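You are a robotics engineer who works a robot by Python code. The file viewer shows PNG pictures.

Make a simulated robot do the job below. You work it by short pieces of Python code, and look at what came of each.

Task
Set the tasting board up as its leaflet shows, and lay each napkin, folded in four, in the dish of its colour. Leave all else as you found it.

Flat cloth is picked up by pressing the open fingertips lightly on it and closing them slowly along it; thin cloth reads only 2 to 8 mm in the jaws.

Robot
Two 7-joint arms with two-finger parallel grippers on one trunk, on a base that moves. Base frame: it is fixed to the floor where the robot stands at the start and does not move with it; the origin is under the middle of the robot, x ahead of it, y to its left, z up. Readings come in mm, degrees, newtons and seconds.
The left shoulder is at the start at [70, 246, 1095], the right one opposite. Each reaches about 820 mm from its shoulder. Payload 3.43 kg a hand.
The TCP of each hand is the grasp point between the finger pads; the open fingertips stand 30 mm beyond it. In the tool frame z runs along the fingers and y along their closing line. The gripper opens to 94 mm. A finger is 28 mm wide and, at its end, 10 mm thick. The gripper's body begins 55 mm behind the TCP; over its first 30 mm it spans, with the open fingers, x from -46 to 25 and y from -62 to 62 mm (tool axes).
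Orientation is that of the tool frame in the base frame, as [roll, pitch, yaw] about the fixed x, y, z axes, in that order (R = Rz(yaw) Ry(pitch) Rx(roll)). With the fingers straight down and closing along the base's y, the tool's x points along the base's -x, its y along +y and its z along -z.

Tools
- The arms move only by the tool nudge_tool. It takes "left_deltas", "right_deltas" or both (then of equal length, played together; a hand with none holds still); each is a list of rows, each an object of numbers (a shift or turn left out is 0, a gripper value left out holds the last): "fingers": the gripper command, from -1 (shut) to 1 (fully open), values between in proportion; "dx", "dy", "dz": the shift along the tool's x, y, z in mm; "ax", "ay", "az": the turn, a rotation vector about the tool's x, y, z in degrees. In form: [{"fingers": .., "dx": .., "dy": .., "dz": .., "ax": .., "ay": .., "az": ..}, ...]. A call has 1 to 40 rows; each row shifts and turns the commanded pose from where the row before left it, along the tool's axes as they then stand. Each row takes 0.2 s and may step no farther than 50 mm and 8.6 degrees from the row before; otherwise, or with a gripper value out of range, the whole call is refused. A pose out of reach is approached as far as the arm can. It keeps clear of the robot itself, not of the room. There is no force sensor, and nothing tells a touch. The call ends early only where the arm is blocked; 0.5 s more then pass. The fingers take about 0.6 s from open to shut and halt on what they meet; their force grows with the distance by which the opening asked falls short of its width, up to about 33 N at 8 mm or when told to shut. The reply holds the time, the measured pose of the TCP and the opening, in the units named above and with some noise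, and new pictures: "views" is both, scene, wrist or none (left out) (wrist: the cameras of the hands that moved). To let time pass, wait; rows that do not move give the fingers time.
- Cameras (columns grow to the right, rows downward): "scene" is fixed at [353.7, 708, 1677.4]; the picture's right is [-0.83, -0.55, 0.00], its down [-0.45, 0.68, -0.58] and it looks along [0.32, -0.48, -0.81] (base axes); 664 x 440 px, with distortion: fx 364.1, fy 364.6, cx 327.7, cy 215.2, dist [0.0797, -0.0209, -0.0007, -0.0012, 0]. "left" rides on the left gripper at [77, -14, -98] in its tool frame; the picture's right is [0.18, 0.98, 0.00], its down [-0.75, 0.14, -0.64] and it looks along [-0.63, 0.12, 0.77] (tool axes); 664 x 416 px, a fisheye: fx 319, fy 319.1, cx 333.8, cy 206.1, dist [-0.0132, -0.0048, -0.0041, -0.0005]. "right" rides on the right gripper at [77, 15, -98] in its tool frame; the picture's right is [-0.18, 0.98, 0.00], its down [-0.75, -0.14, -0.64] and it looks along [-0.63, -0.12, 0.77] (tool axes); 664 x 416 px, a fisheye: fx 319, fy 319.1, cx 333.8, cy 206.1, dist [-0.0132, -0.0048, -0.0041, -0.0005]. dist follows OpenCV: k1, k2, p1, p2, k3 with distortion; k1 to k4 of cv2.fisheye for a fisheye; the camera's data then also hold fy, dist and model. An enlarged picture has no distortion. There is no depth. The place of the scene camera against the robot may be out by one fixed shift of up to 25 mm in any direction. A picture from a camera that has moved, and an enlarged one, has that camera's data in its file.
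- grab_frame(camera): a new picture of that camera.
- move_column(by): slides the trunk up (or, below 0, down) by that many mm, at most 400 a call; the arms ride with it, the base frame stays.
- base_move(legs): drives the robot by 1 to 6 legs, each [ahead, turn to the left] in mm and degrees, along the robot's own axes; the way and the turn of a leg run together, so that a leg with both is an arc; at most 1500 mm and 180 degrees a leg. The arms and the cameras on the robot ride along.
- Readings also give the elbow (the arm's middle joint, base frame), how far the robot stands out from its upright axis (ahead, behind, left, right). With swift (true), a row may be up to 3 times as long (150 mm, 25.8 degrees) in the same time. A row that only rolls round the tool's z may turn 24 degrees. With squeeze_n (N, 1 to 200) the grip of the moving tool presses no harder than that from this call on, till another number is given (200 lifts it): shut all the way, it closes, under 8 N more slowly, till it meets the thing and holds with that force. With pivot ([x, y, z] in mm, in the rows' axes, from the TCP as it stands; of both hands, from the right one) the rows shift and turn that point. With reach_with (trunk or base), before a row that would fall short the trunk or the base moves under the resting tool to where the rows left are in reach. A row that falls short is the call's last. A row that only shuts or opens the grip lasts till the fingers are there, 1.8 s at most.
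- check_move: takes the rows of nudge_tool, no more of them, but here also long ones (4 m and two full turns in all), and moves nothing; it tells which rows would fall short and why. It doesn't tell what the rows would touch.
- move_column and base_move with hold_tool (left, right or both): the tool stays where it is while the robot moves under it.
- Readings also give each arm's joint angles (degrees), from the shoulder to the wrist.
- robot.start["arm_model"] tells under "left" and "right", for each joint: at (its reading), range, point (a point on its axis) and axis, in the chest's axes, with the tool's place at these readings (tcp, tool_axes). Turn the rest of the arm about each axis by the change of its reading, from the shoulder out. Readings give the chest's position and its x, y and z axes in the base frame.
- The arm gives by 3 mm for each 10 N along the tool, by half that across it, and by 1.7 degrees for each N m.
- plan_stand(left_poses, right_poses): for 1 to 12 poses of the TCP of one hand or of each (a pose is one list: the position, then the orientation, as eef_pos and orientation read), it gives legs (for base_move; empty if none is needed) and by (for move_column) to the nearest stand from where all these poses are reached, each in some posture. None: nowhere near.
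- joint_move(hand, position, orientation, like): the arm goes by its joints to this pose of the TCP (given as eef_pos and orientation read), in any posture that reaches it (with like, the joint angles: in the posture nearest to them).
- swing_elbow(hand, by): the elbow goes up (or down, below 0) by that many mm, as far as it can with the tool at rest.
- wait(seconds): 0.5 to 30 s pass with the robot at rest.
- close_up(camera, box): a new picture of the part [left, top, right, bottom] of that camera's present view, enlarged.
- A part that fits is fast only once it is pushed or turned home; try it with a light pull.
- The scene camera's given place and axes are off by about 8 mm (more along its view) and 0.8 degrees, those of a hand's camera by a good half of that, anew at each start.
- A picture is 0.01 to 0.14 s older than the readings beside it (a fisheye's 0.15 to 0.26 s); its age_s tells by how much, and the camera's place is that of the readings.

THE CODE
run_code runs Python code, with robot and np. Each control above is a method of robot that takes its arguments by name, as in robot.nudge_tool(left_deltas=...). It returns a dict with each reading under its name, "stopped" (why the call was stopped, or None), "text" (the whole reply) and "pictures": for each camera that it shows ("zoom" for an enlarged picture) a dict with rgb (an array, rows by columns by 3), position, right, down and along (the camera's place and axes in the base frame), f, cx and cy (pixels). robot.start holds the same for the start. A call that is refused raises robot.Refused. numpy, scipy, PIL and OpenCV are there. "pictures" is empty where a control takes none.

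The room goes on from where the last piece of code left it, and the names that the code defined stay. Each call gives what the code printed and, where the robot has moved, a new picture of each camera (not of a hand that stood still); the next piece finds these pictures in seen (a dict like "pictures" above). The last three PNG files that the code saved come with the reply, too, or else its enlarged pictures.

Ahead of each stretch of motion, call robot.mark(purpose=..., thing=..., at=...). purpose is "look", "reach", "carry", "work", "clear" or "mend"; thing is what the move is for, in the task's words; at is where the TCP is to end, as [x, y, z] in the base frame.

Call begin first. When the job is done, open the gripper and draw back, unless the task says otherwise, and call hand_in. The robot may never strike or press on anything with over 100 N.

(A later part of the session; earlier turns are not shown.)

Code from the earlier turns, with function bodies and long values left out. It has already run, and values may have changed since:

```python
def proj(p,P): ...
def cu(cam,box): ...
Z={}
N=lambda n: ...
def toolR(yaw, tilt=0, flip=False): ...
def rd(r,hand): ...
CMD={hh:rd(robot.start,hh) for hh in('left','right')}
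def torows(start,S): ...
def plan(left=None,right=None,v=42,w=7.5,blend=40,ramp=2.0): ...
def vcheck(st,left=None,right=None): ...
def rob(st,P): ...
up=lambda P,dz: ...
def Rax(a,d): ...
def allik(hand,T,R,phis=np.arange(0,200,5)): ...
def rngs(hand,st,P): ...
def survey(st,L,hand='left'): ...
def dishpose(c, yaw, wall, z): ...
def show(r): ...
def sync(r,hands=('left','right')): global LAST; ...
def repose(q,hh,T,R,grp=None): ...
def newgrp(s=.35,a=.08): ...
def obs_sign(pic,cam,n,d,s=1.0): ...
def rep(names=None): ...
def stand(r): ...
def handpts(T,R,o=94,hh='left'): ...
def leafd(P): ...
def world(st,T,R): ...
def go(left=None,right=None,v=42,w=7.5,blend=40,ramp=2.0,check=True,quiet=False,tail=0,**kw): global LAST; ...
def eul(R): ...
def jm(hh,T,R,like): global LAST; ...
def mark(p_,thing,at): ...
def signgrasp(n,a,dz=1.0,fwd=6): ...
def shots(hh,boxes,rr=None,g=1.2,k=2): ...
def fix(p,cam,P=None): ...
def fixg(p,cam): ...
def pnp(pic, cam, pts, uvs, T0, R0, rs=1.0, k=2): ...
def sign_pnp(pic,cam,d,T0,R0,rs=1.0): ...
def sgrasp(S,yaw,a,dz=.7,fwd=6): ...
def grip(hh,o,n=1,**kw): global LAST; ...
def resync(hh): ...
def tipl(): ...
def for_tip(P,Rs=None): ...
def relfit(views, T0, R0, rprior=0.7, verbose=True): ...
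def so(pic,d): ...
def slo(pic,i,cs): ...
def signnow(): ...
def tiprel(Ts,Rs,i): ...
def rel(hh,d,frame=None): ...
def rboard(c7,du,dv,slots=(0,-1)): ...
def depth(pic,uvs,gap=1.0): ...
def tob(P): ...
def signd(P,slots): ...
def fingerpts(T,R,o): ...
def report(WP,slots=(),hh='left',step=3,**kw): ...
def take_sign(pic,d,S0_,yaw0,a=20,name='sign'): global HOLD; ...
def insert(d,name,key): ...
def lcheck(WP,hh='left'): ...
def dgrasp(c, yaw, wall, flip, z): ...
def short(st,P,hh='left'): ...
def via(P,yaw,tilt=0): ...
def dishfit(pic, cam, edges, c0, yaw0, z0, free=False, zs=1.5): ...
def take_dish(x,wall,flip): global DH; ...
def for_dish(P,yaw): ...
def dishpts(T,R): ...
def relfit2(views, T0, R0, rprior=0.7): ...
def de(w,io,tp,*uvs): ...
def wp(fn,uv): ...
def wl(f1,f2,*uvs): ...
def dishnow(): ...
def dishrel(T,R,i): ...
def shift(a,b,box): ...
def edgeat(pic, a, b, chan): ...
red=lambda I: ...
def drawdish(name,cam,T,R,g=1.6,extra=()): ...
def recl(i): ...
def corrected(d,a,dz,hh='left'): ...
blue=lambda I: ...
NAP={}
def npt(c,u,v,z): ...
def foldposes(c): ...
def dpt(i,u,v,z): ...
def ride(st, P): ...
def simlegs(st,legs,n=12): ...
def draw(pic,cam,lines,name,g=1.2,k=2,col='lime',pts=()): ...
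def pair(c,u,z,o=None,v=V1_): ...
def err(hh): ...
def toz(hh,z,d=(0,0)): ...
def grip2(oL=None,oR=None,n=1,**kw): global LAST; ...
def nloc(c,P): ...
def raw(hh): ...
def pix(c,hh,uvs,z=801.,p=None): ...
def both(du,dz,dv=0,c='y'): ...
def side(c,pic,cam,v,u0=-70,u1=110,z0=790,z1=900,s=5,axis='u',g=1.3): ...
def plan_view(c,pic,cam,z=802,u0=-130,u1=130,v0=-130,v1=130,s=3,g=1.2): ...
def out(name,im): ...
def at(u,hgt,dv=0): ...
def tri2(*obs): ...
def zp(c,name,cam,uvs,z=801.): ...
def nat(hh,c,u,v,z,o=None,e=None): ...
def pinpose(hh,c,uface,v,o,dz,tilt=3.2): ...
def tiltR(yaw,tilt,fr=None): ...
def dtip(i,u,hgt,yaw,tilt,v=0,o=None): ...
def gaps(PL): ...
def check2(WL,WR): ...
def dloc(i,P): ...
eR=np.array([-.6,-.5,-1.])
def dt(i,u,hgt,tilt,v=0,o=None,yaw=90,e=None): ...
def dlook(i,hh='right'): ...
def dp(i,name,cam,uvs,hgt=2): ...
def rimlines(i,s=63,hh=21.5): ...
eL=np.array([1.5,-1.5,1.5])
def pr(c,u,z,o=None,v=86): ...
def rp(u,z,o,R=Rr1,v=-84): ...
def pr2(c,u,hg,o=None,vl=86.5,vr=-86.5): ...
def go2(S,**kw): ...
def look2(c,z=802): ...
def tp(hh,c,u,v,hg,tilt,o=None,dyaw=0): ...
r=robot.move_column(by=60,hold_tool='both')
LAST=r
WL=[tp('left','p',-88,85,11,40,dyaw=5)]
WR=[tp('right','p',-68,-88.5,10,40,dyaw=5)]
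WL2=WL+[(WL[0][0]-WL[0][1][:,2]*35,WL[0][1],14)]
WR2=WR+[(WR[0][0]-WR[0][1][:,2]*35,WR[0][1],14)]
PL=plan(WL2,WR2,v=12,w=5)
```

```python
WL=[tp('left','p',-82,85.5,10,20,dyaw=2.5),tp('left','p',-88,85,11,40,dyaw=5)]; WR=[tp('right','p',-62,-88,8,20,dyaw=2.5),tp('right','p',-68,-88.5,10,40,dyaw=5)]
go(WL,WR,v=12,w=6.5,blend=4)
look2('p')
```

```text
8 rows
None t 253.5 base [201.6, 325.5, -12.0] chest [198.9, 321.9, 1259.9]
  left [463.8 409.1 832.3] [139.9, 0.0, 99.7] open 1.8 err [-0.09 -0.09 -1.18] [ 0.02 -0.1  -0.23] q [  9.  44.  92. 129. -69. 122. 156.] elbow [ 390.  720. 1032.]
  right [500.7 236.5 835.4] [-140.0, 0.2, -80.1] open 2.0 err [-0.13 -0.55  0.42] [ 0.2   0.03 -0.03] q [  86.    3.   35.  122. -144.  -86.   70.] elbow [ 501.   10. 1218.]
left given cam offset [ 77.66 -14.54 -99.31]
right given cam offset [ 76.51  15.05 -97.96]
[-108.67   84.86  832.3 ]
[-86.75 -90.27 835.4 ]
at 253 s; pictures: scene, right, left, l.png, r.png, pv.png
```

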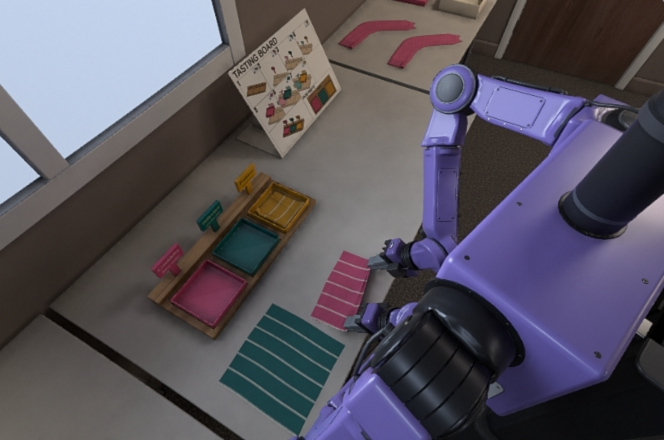

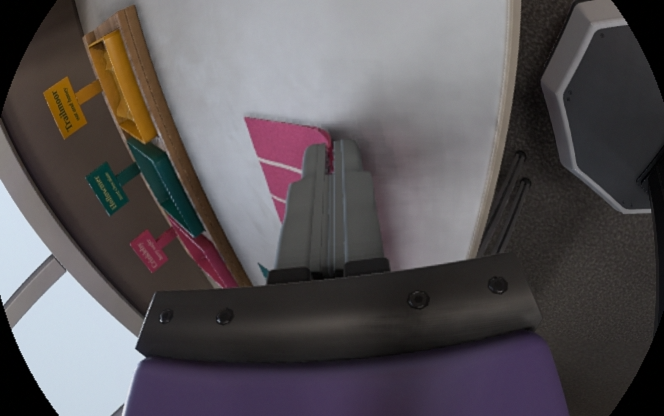

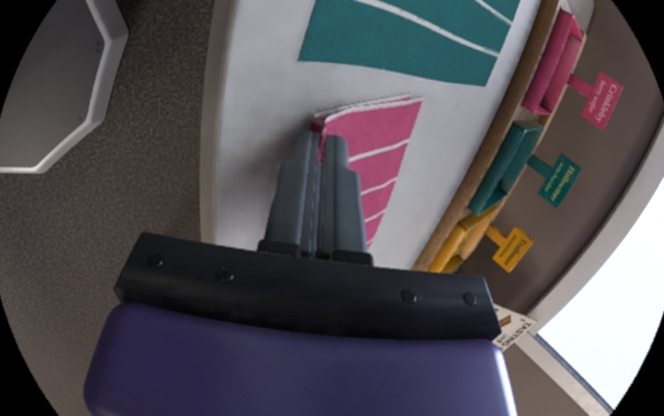

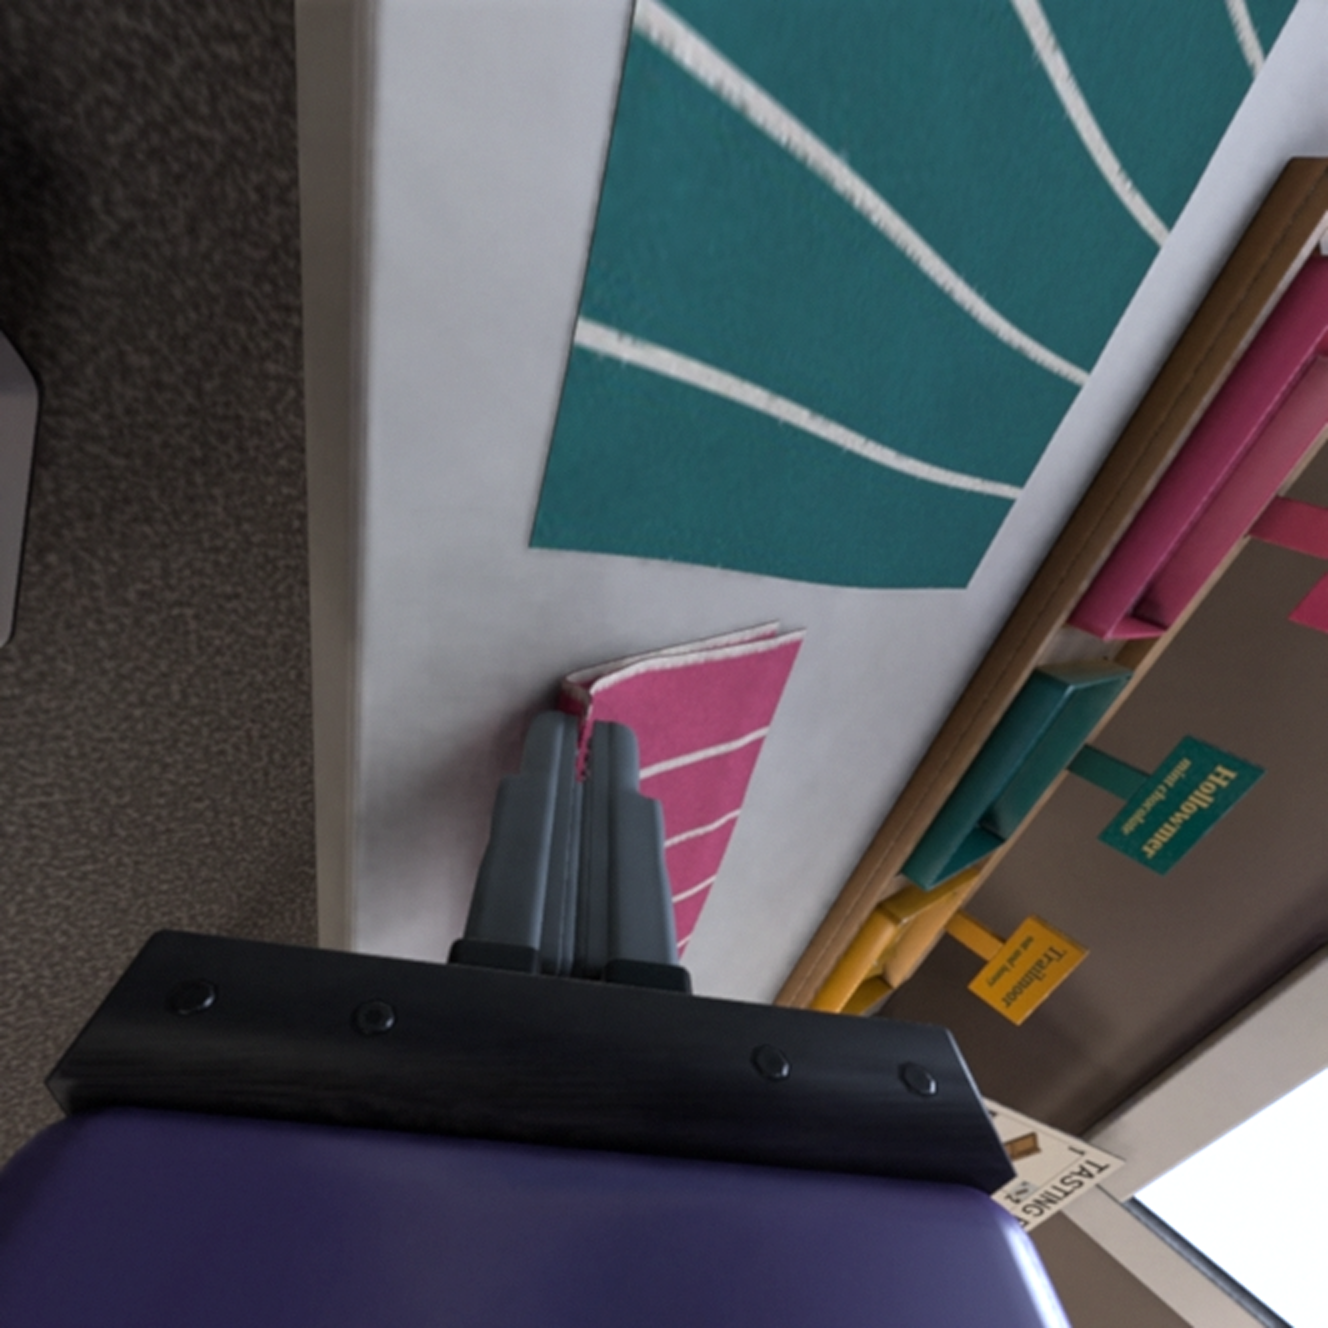

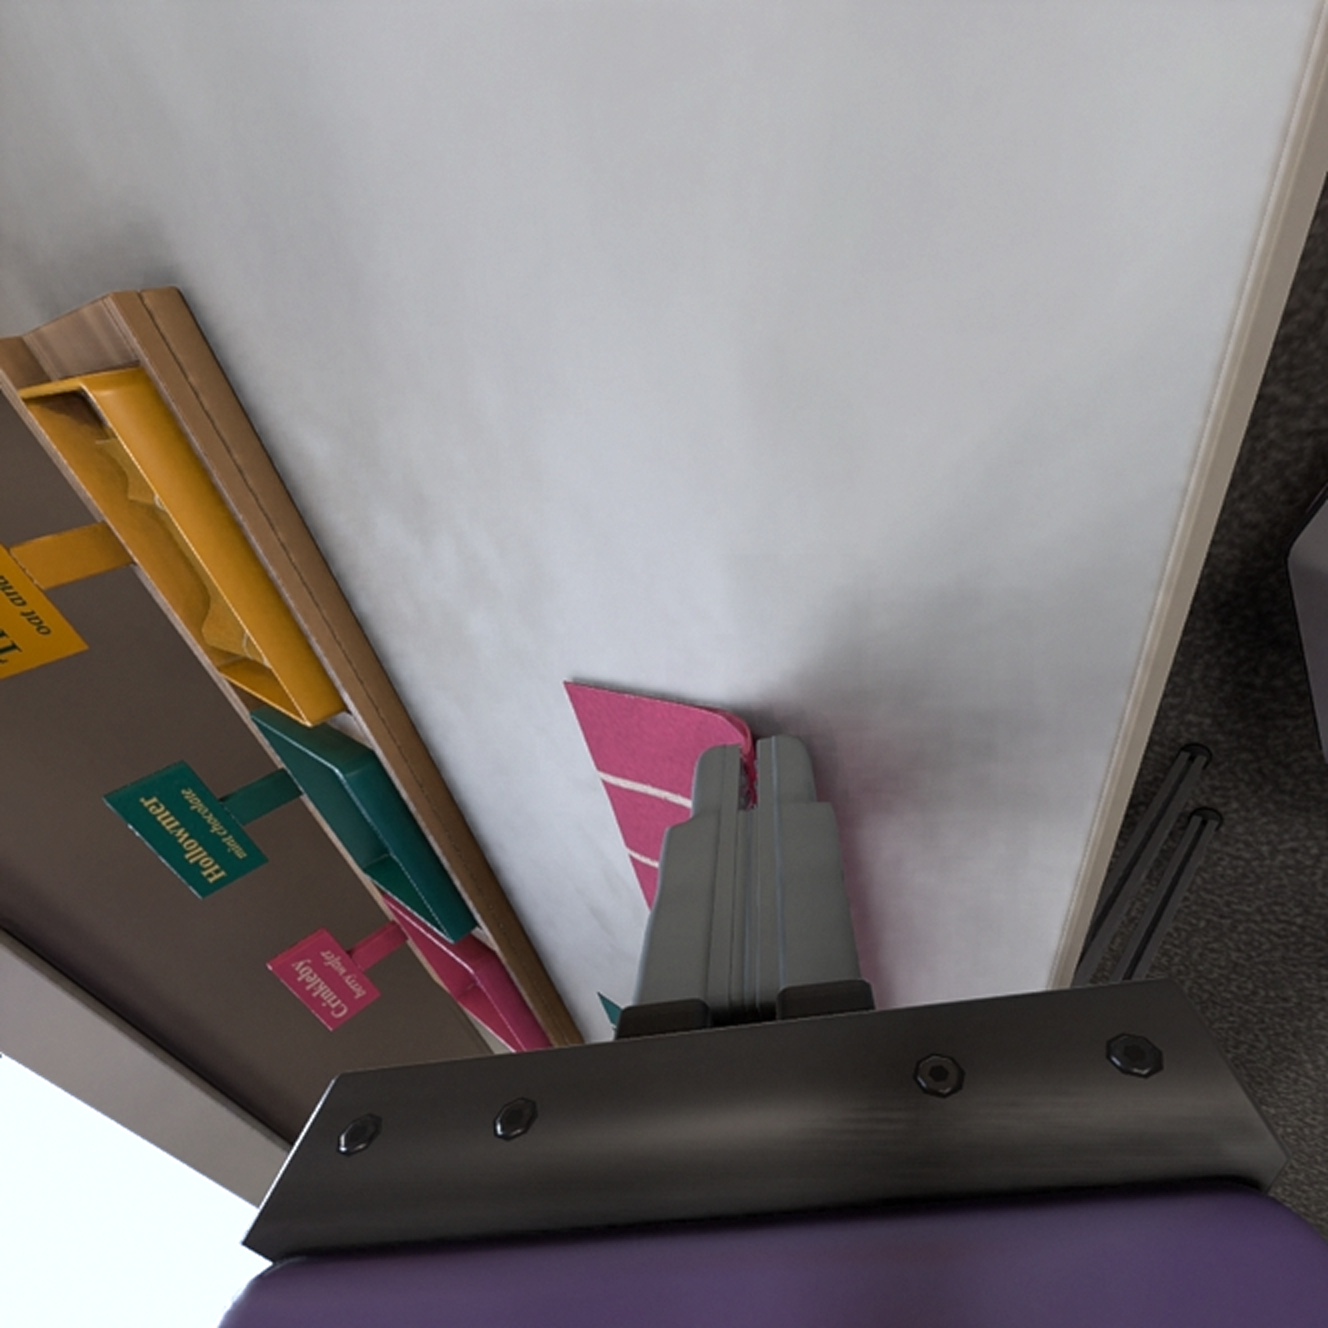

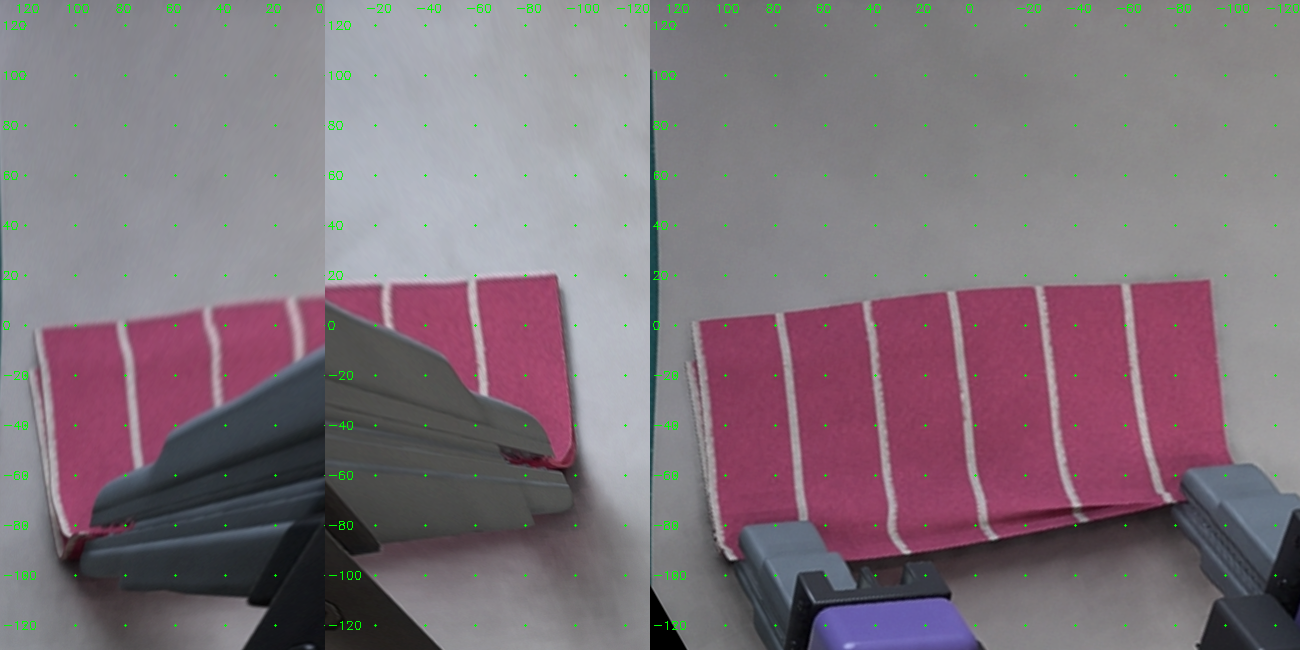

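```python
eL=np.array([0.,0.,-1.]); eR=np.array([-0.1,-0.5,0.3])
def tf(hh,c,u,v,hg,tilt,o,dyaw=0):
    # far fingertip's pad edge at (u,v,hg)
    t=np.radians(tilt); return tp(hh,c,u-o/2*np.cos(t),v,hg-o/2*np.sin(t),tilt,o,dyaw)
mark('clear','pink napkin',tp('right','p',-95,-100,60,10,dyaw=5)[0])
WL=[tf('left','p',-86,85,13,32,8,5),tf('left','p',-85,85,11,16,22,5),tf('left','p',-85,85,6.5,0,34,5)]
WR=[tf('right','p',-60,-88,19,40,14,5),tf('right','p',-84,-90,24,32,16,5),tp('right','p',-85,-125,70,5,30,5)]
PL=plan(WL,WR,v=20,w=6.5,blend=4); print(len(PL['left']),gaps(PL),[round(fingerpts(*s)[:,2].min(),1) for s in PL['left']],[round(fingerpts(*s)[:,2].min(),1) for s in PL['right']])
go(WL,WR,v=20,w=6.5,blend=4)
look2('p')
```

```text
8 82 [np.float64(803.1), np.float64(804.2), np.float64(803.4), np.float64(803.2), np.float64(804.0), np.float64(805.5), np.float64(807.5), np.float64(808.5)] [np.float64(803.4), np.float64(807.4), np.float64(815.5), np.float64(827.1), np.float64(839.3), np.float64(852.1), np.float64(863.5), np.float64(868.3)]
8 rows
None t 255.9 base [201.6, 325.6, -12.0] chest [198.7, 322.3, 1259.5]
  left [468.7 409.2 838.9] [-180.0, 0.1, 99.8] open 34.3 err [-1.74 -0.61  0.4 ] [-0.1  -0.02 -0.13] q [ 11.  50. 116. 132.  -4. 108. 148.] elbow [ 411.  740. 1060.]
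  right [503.6 204.2 901.2] [-174.8, 0.2, -80.1] open 30.0 err [0.65 2.1  0.61] [ 0.23 -0.16 -0.03] q [113.   7.  39. 124. -92. -44.  15.] elbow [ 482.   -6. 1351.]
left given cam offset [ 77.88 -13.61 -98.24]
right given cam offset [ 77.69  13.   -97.05]
[-103.78   84.54  838.9 ]
[ -86.64 -122.7   901.2 ]
at 256 s; pictures: scene, right, left, l.png, r.png, pv.png
```

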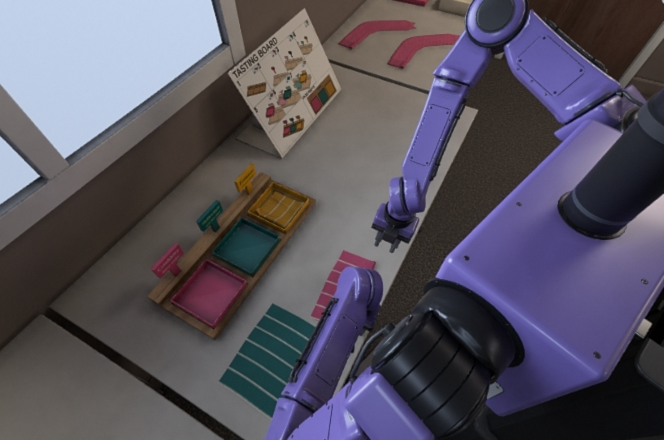

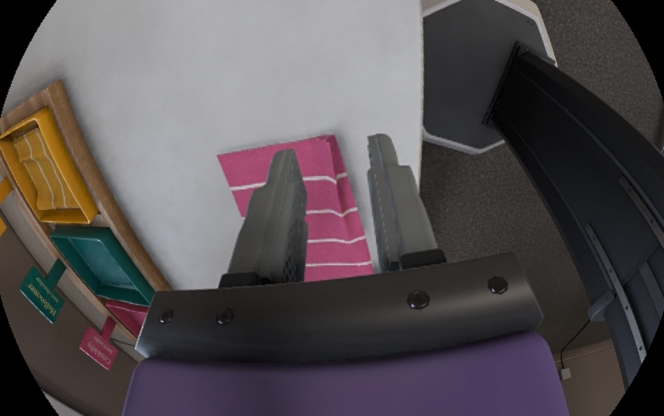

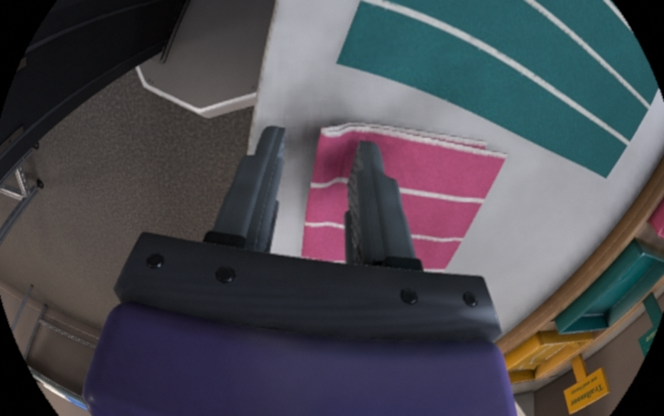

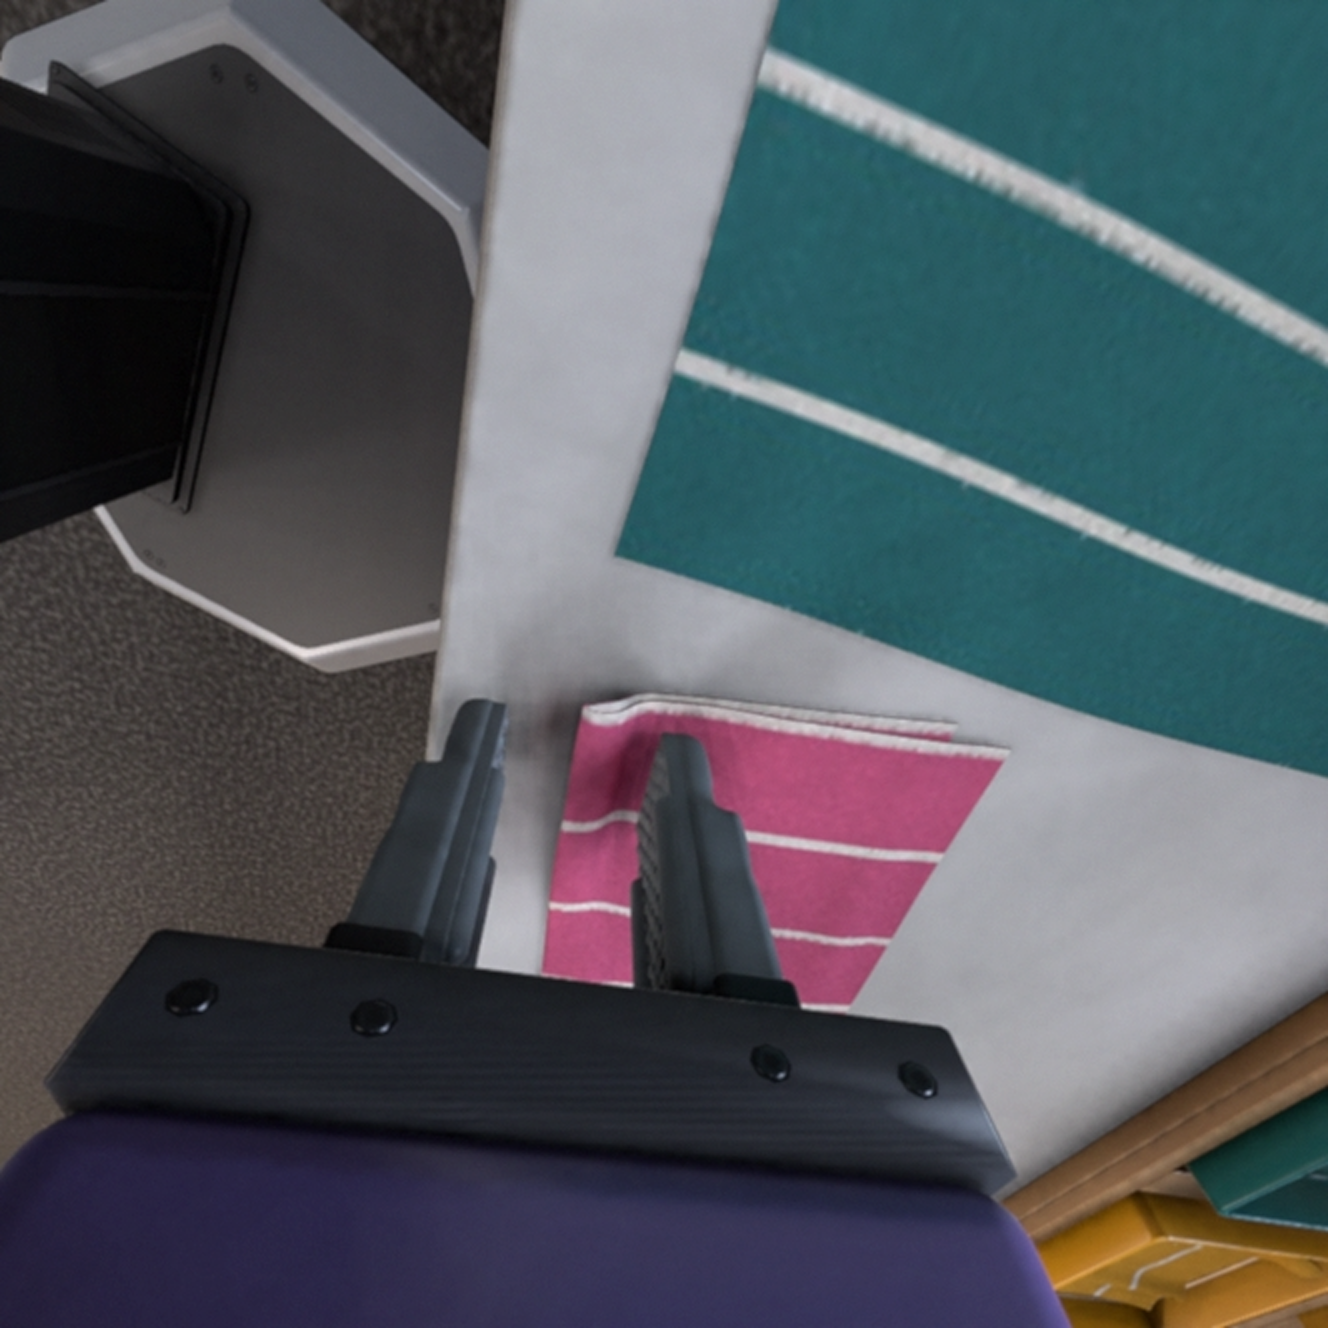

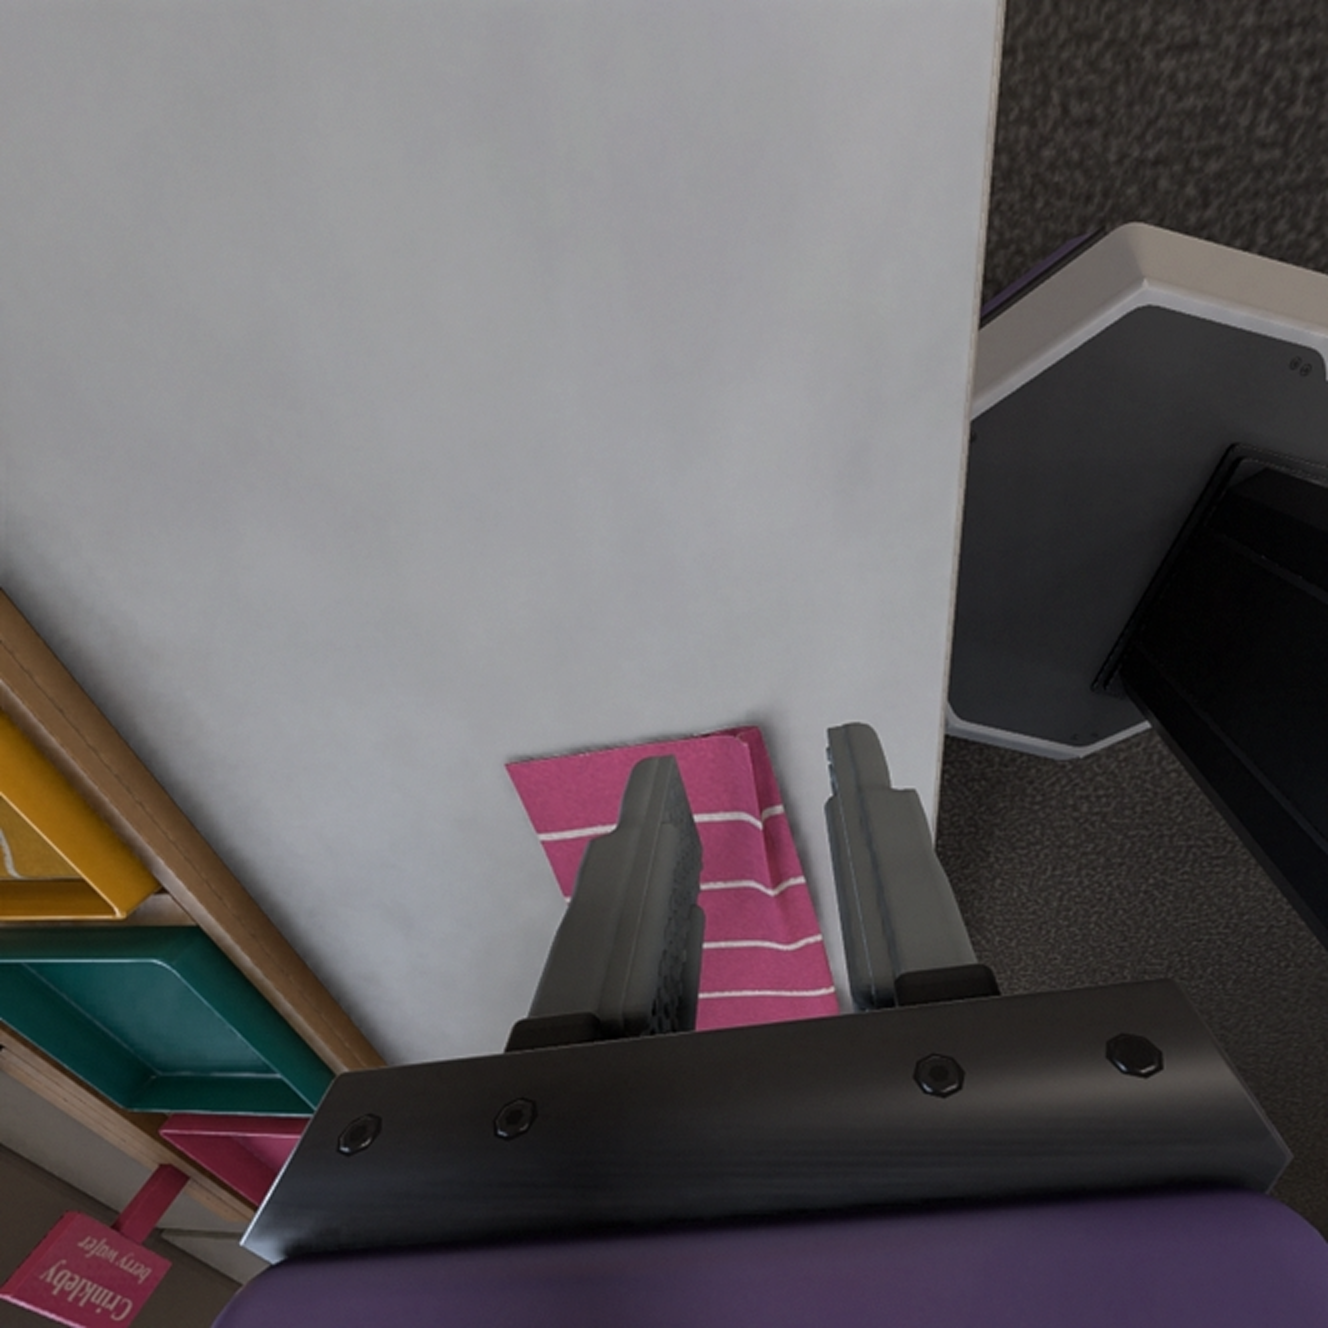

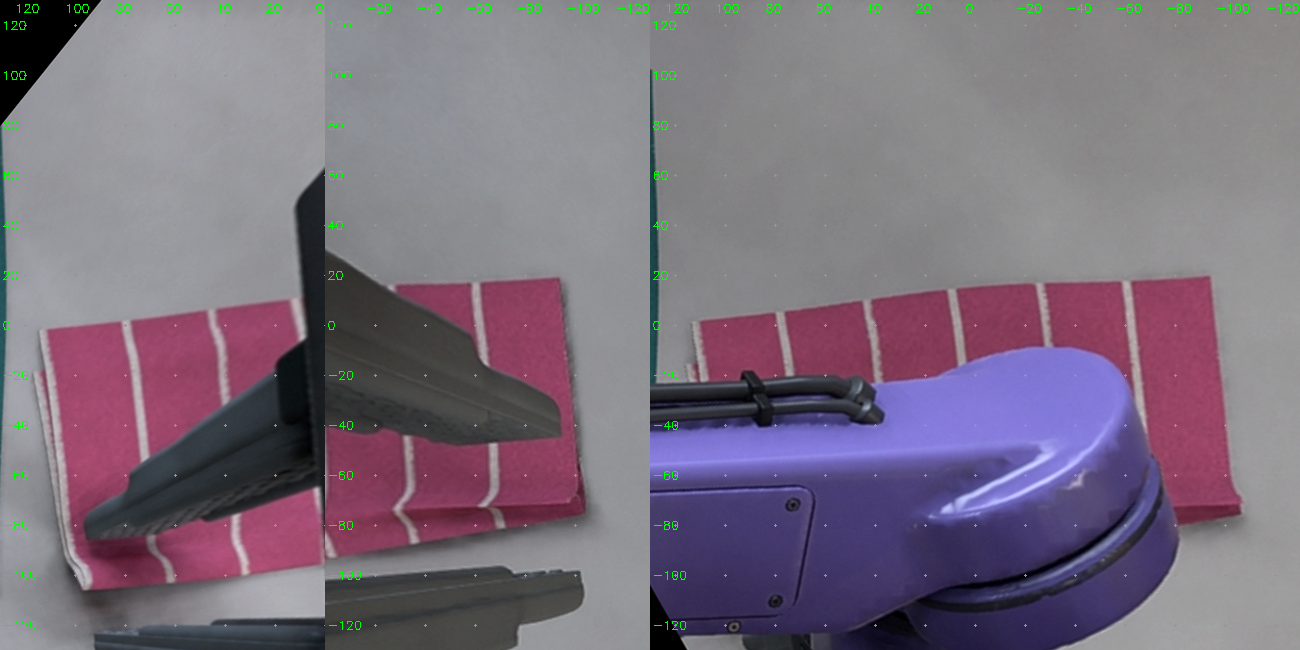

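```python
shots('right',{'r':[300,115,390,205]},g=1.5); shots('left',{'l':[290,100,400,200]},g=1.5)
out('sd',np.vstack([side('p',Z['r'],'right',-102,u0=-110,u1=-30,z0=790,z1=840,s=10),side('p',Z['l'],'left',104,u0=-130,u1=-50,z0=790,z1=840,s=10)]))
```

```text
right given cam offset [ 77.69  13.   -97.05]
left given cam offset [ 77.88 -13.61 -98.24]
at 256 s; pictures: r.png, l.png, sd.png
```

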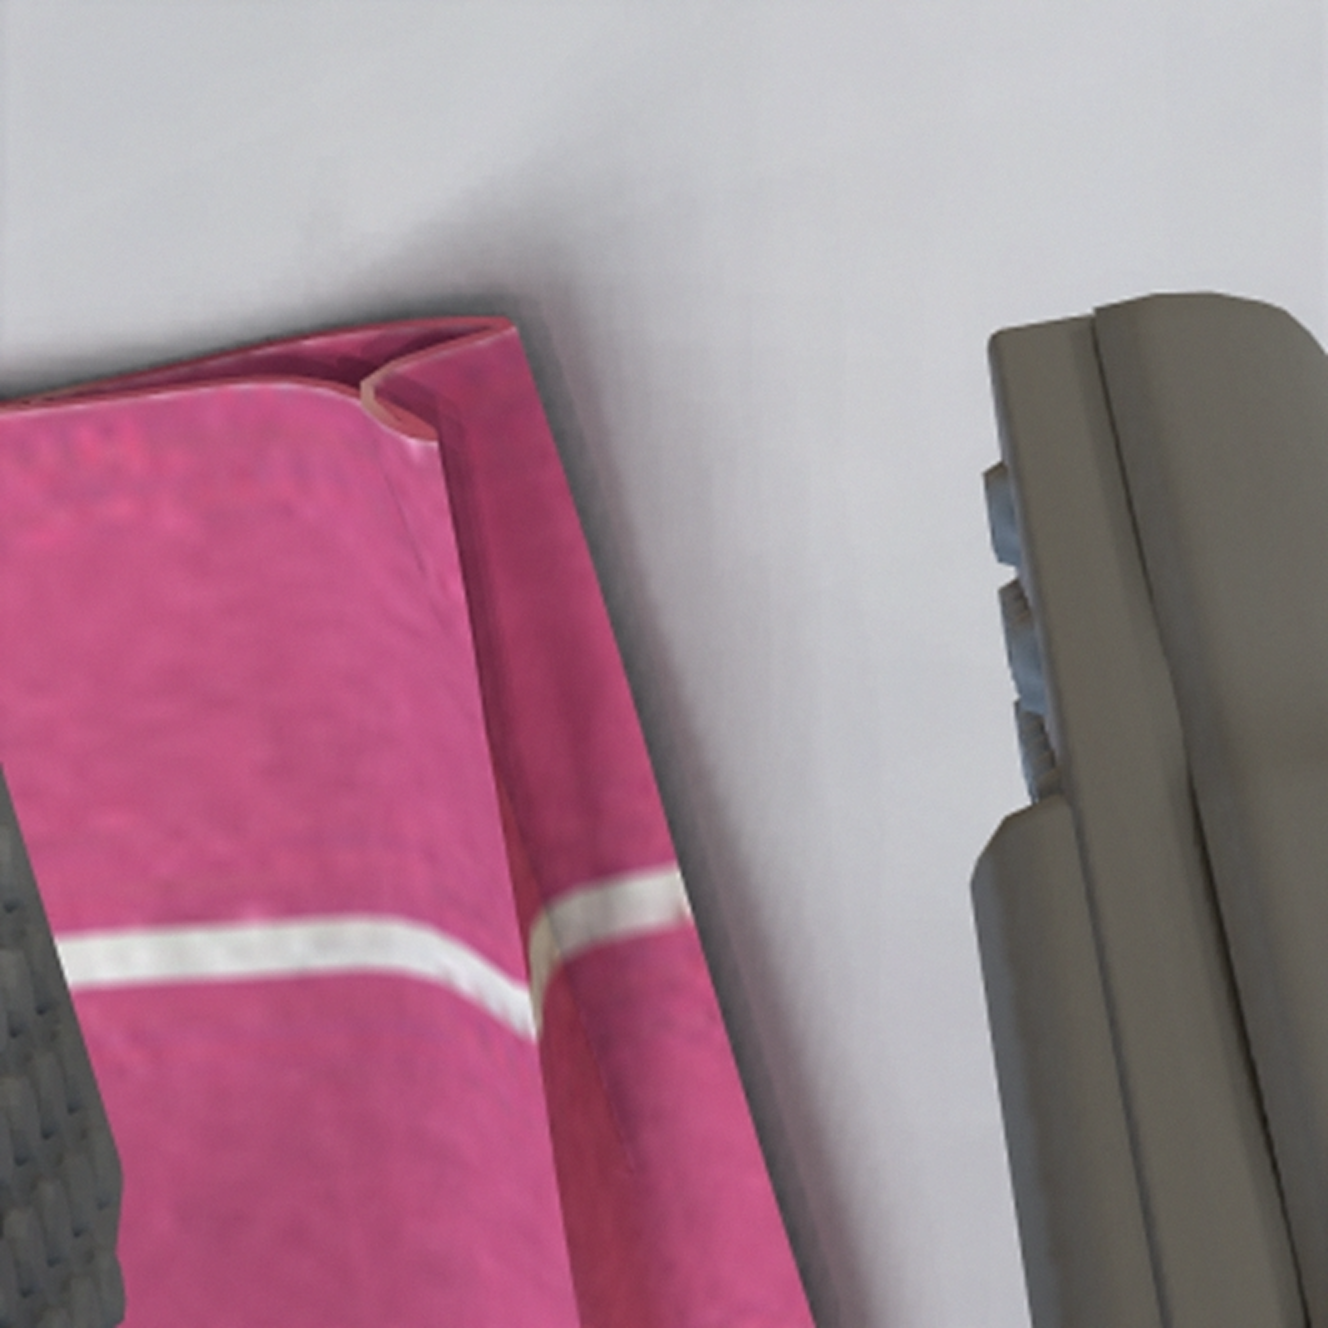

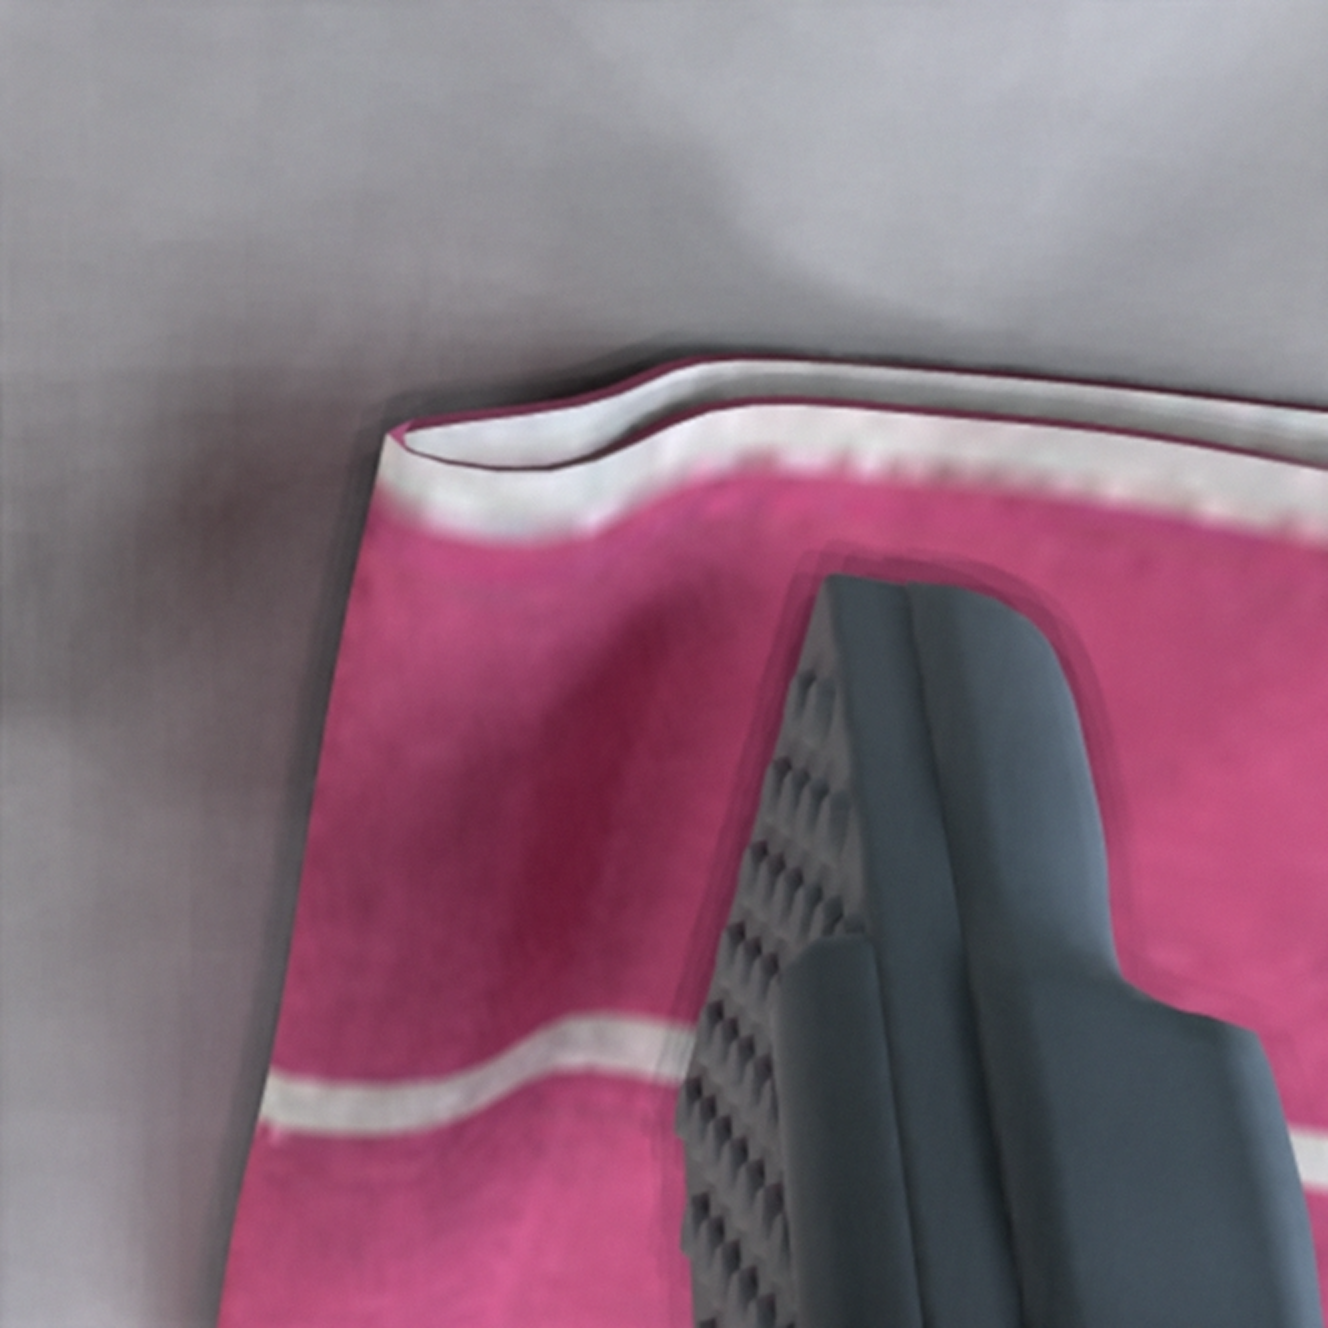

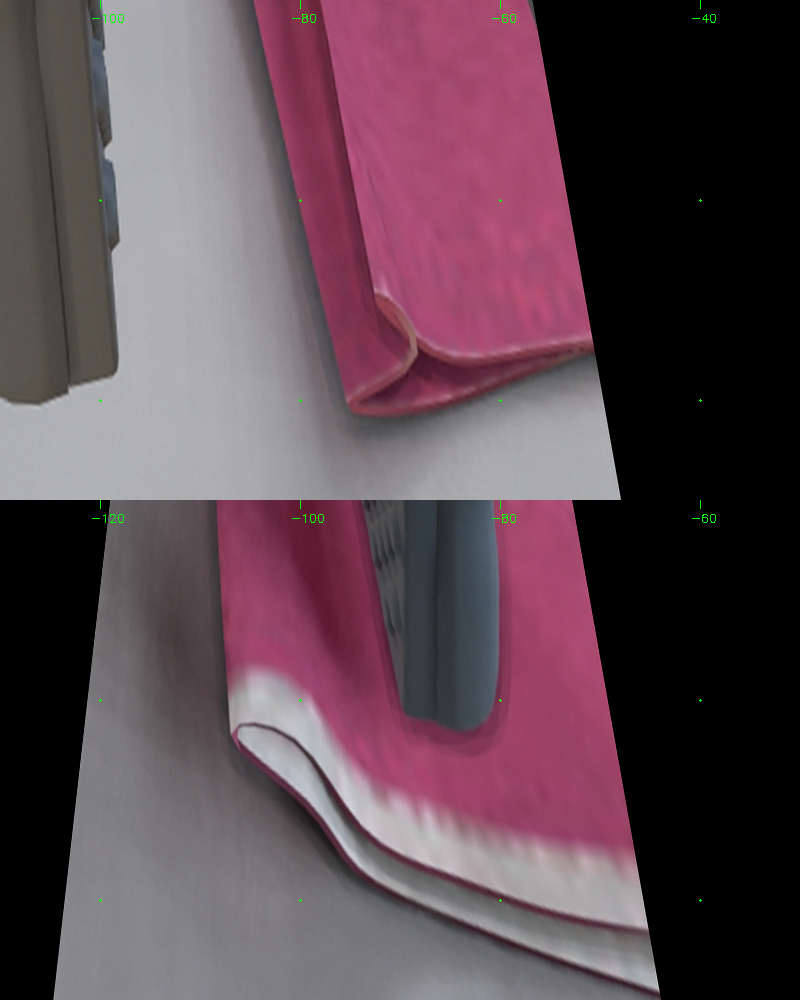

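```python
NAP['p2']=(npt('p',-40,5.5,0)[:2],NAP['p'][1]+5.3)
yw=NAP['p2'][1]
WL=[(npt('p',-100,80,862),toolR(yw-95),36),(npt('p2',-8,8,872),toolR(yw+190),44),(npt('p2',0,-2,850),toolR(yw+180),44)]
WR=[(npt('p',-70,-200,925),toolR(95),44)]
PL=plan(WL,WR,v=36,w=14); print(len(PL['left']),gaps(PL))
mark('reach','pink napkin',npt('p2',0,-2,831))
go(WL,WR,v=36,w=8.4,blend=20)
shots('left',{'l':[100,0,570,320]},g=1.3)
u=proj(fix(seen['scene'],'scene'),npt('p2',0,0,800)[None])[0]
Z['sc']=cu('scene',[int(u[0]-70),int(u[1]-65),int(u[0]+70),int(u[1]+65)])
out('pv',np.hstack([plan_view('p2',Z['l'],'left',803,u0=-80,u1=80,s=3),plan_view('p2',Z['sc'],'scene',803,u0=-80,u1=80,s=3)])); print(nloc('p2',rd(LAST,'left')[0]))
```

```text
9 93
13 rows
None t 259.1 base [201.6, 325.6, -12.0] chest [198.9, 321.5, 1259.9]
  left [541.2 334.8 849.1] [179.9, -0.2, 10.2] open 44.0 err [ 1.8   0.83 -0.9 ] [-0.06 -0.21 -0.03] q [ 43.  39.  96. 117.  15. 103.  68.] elbow [ 521.  665. 1084.]
  right [525.7 130.3 925.7] [-179.5, -0.1, -85.1] open 43.0 err [-1.12  1.68  0.7 ] [-0.06 -0.51 -0.1 ] q [119.  20.  34. 124. -77. -45.  -6.] elbow [ 443.  -71. 1375.]
left given cam offset [ 76.32 -14.91 -98.66]
[  1.92  -1.5  849.1 ]
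at 259 s; pictures: scene, right, left, l.png, pv.png
```

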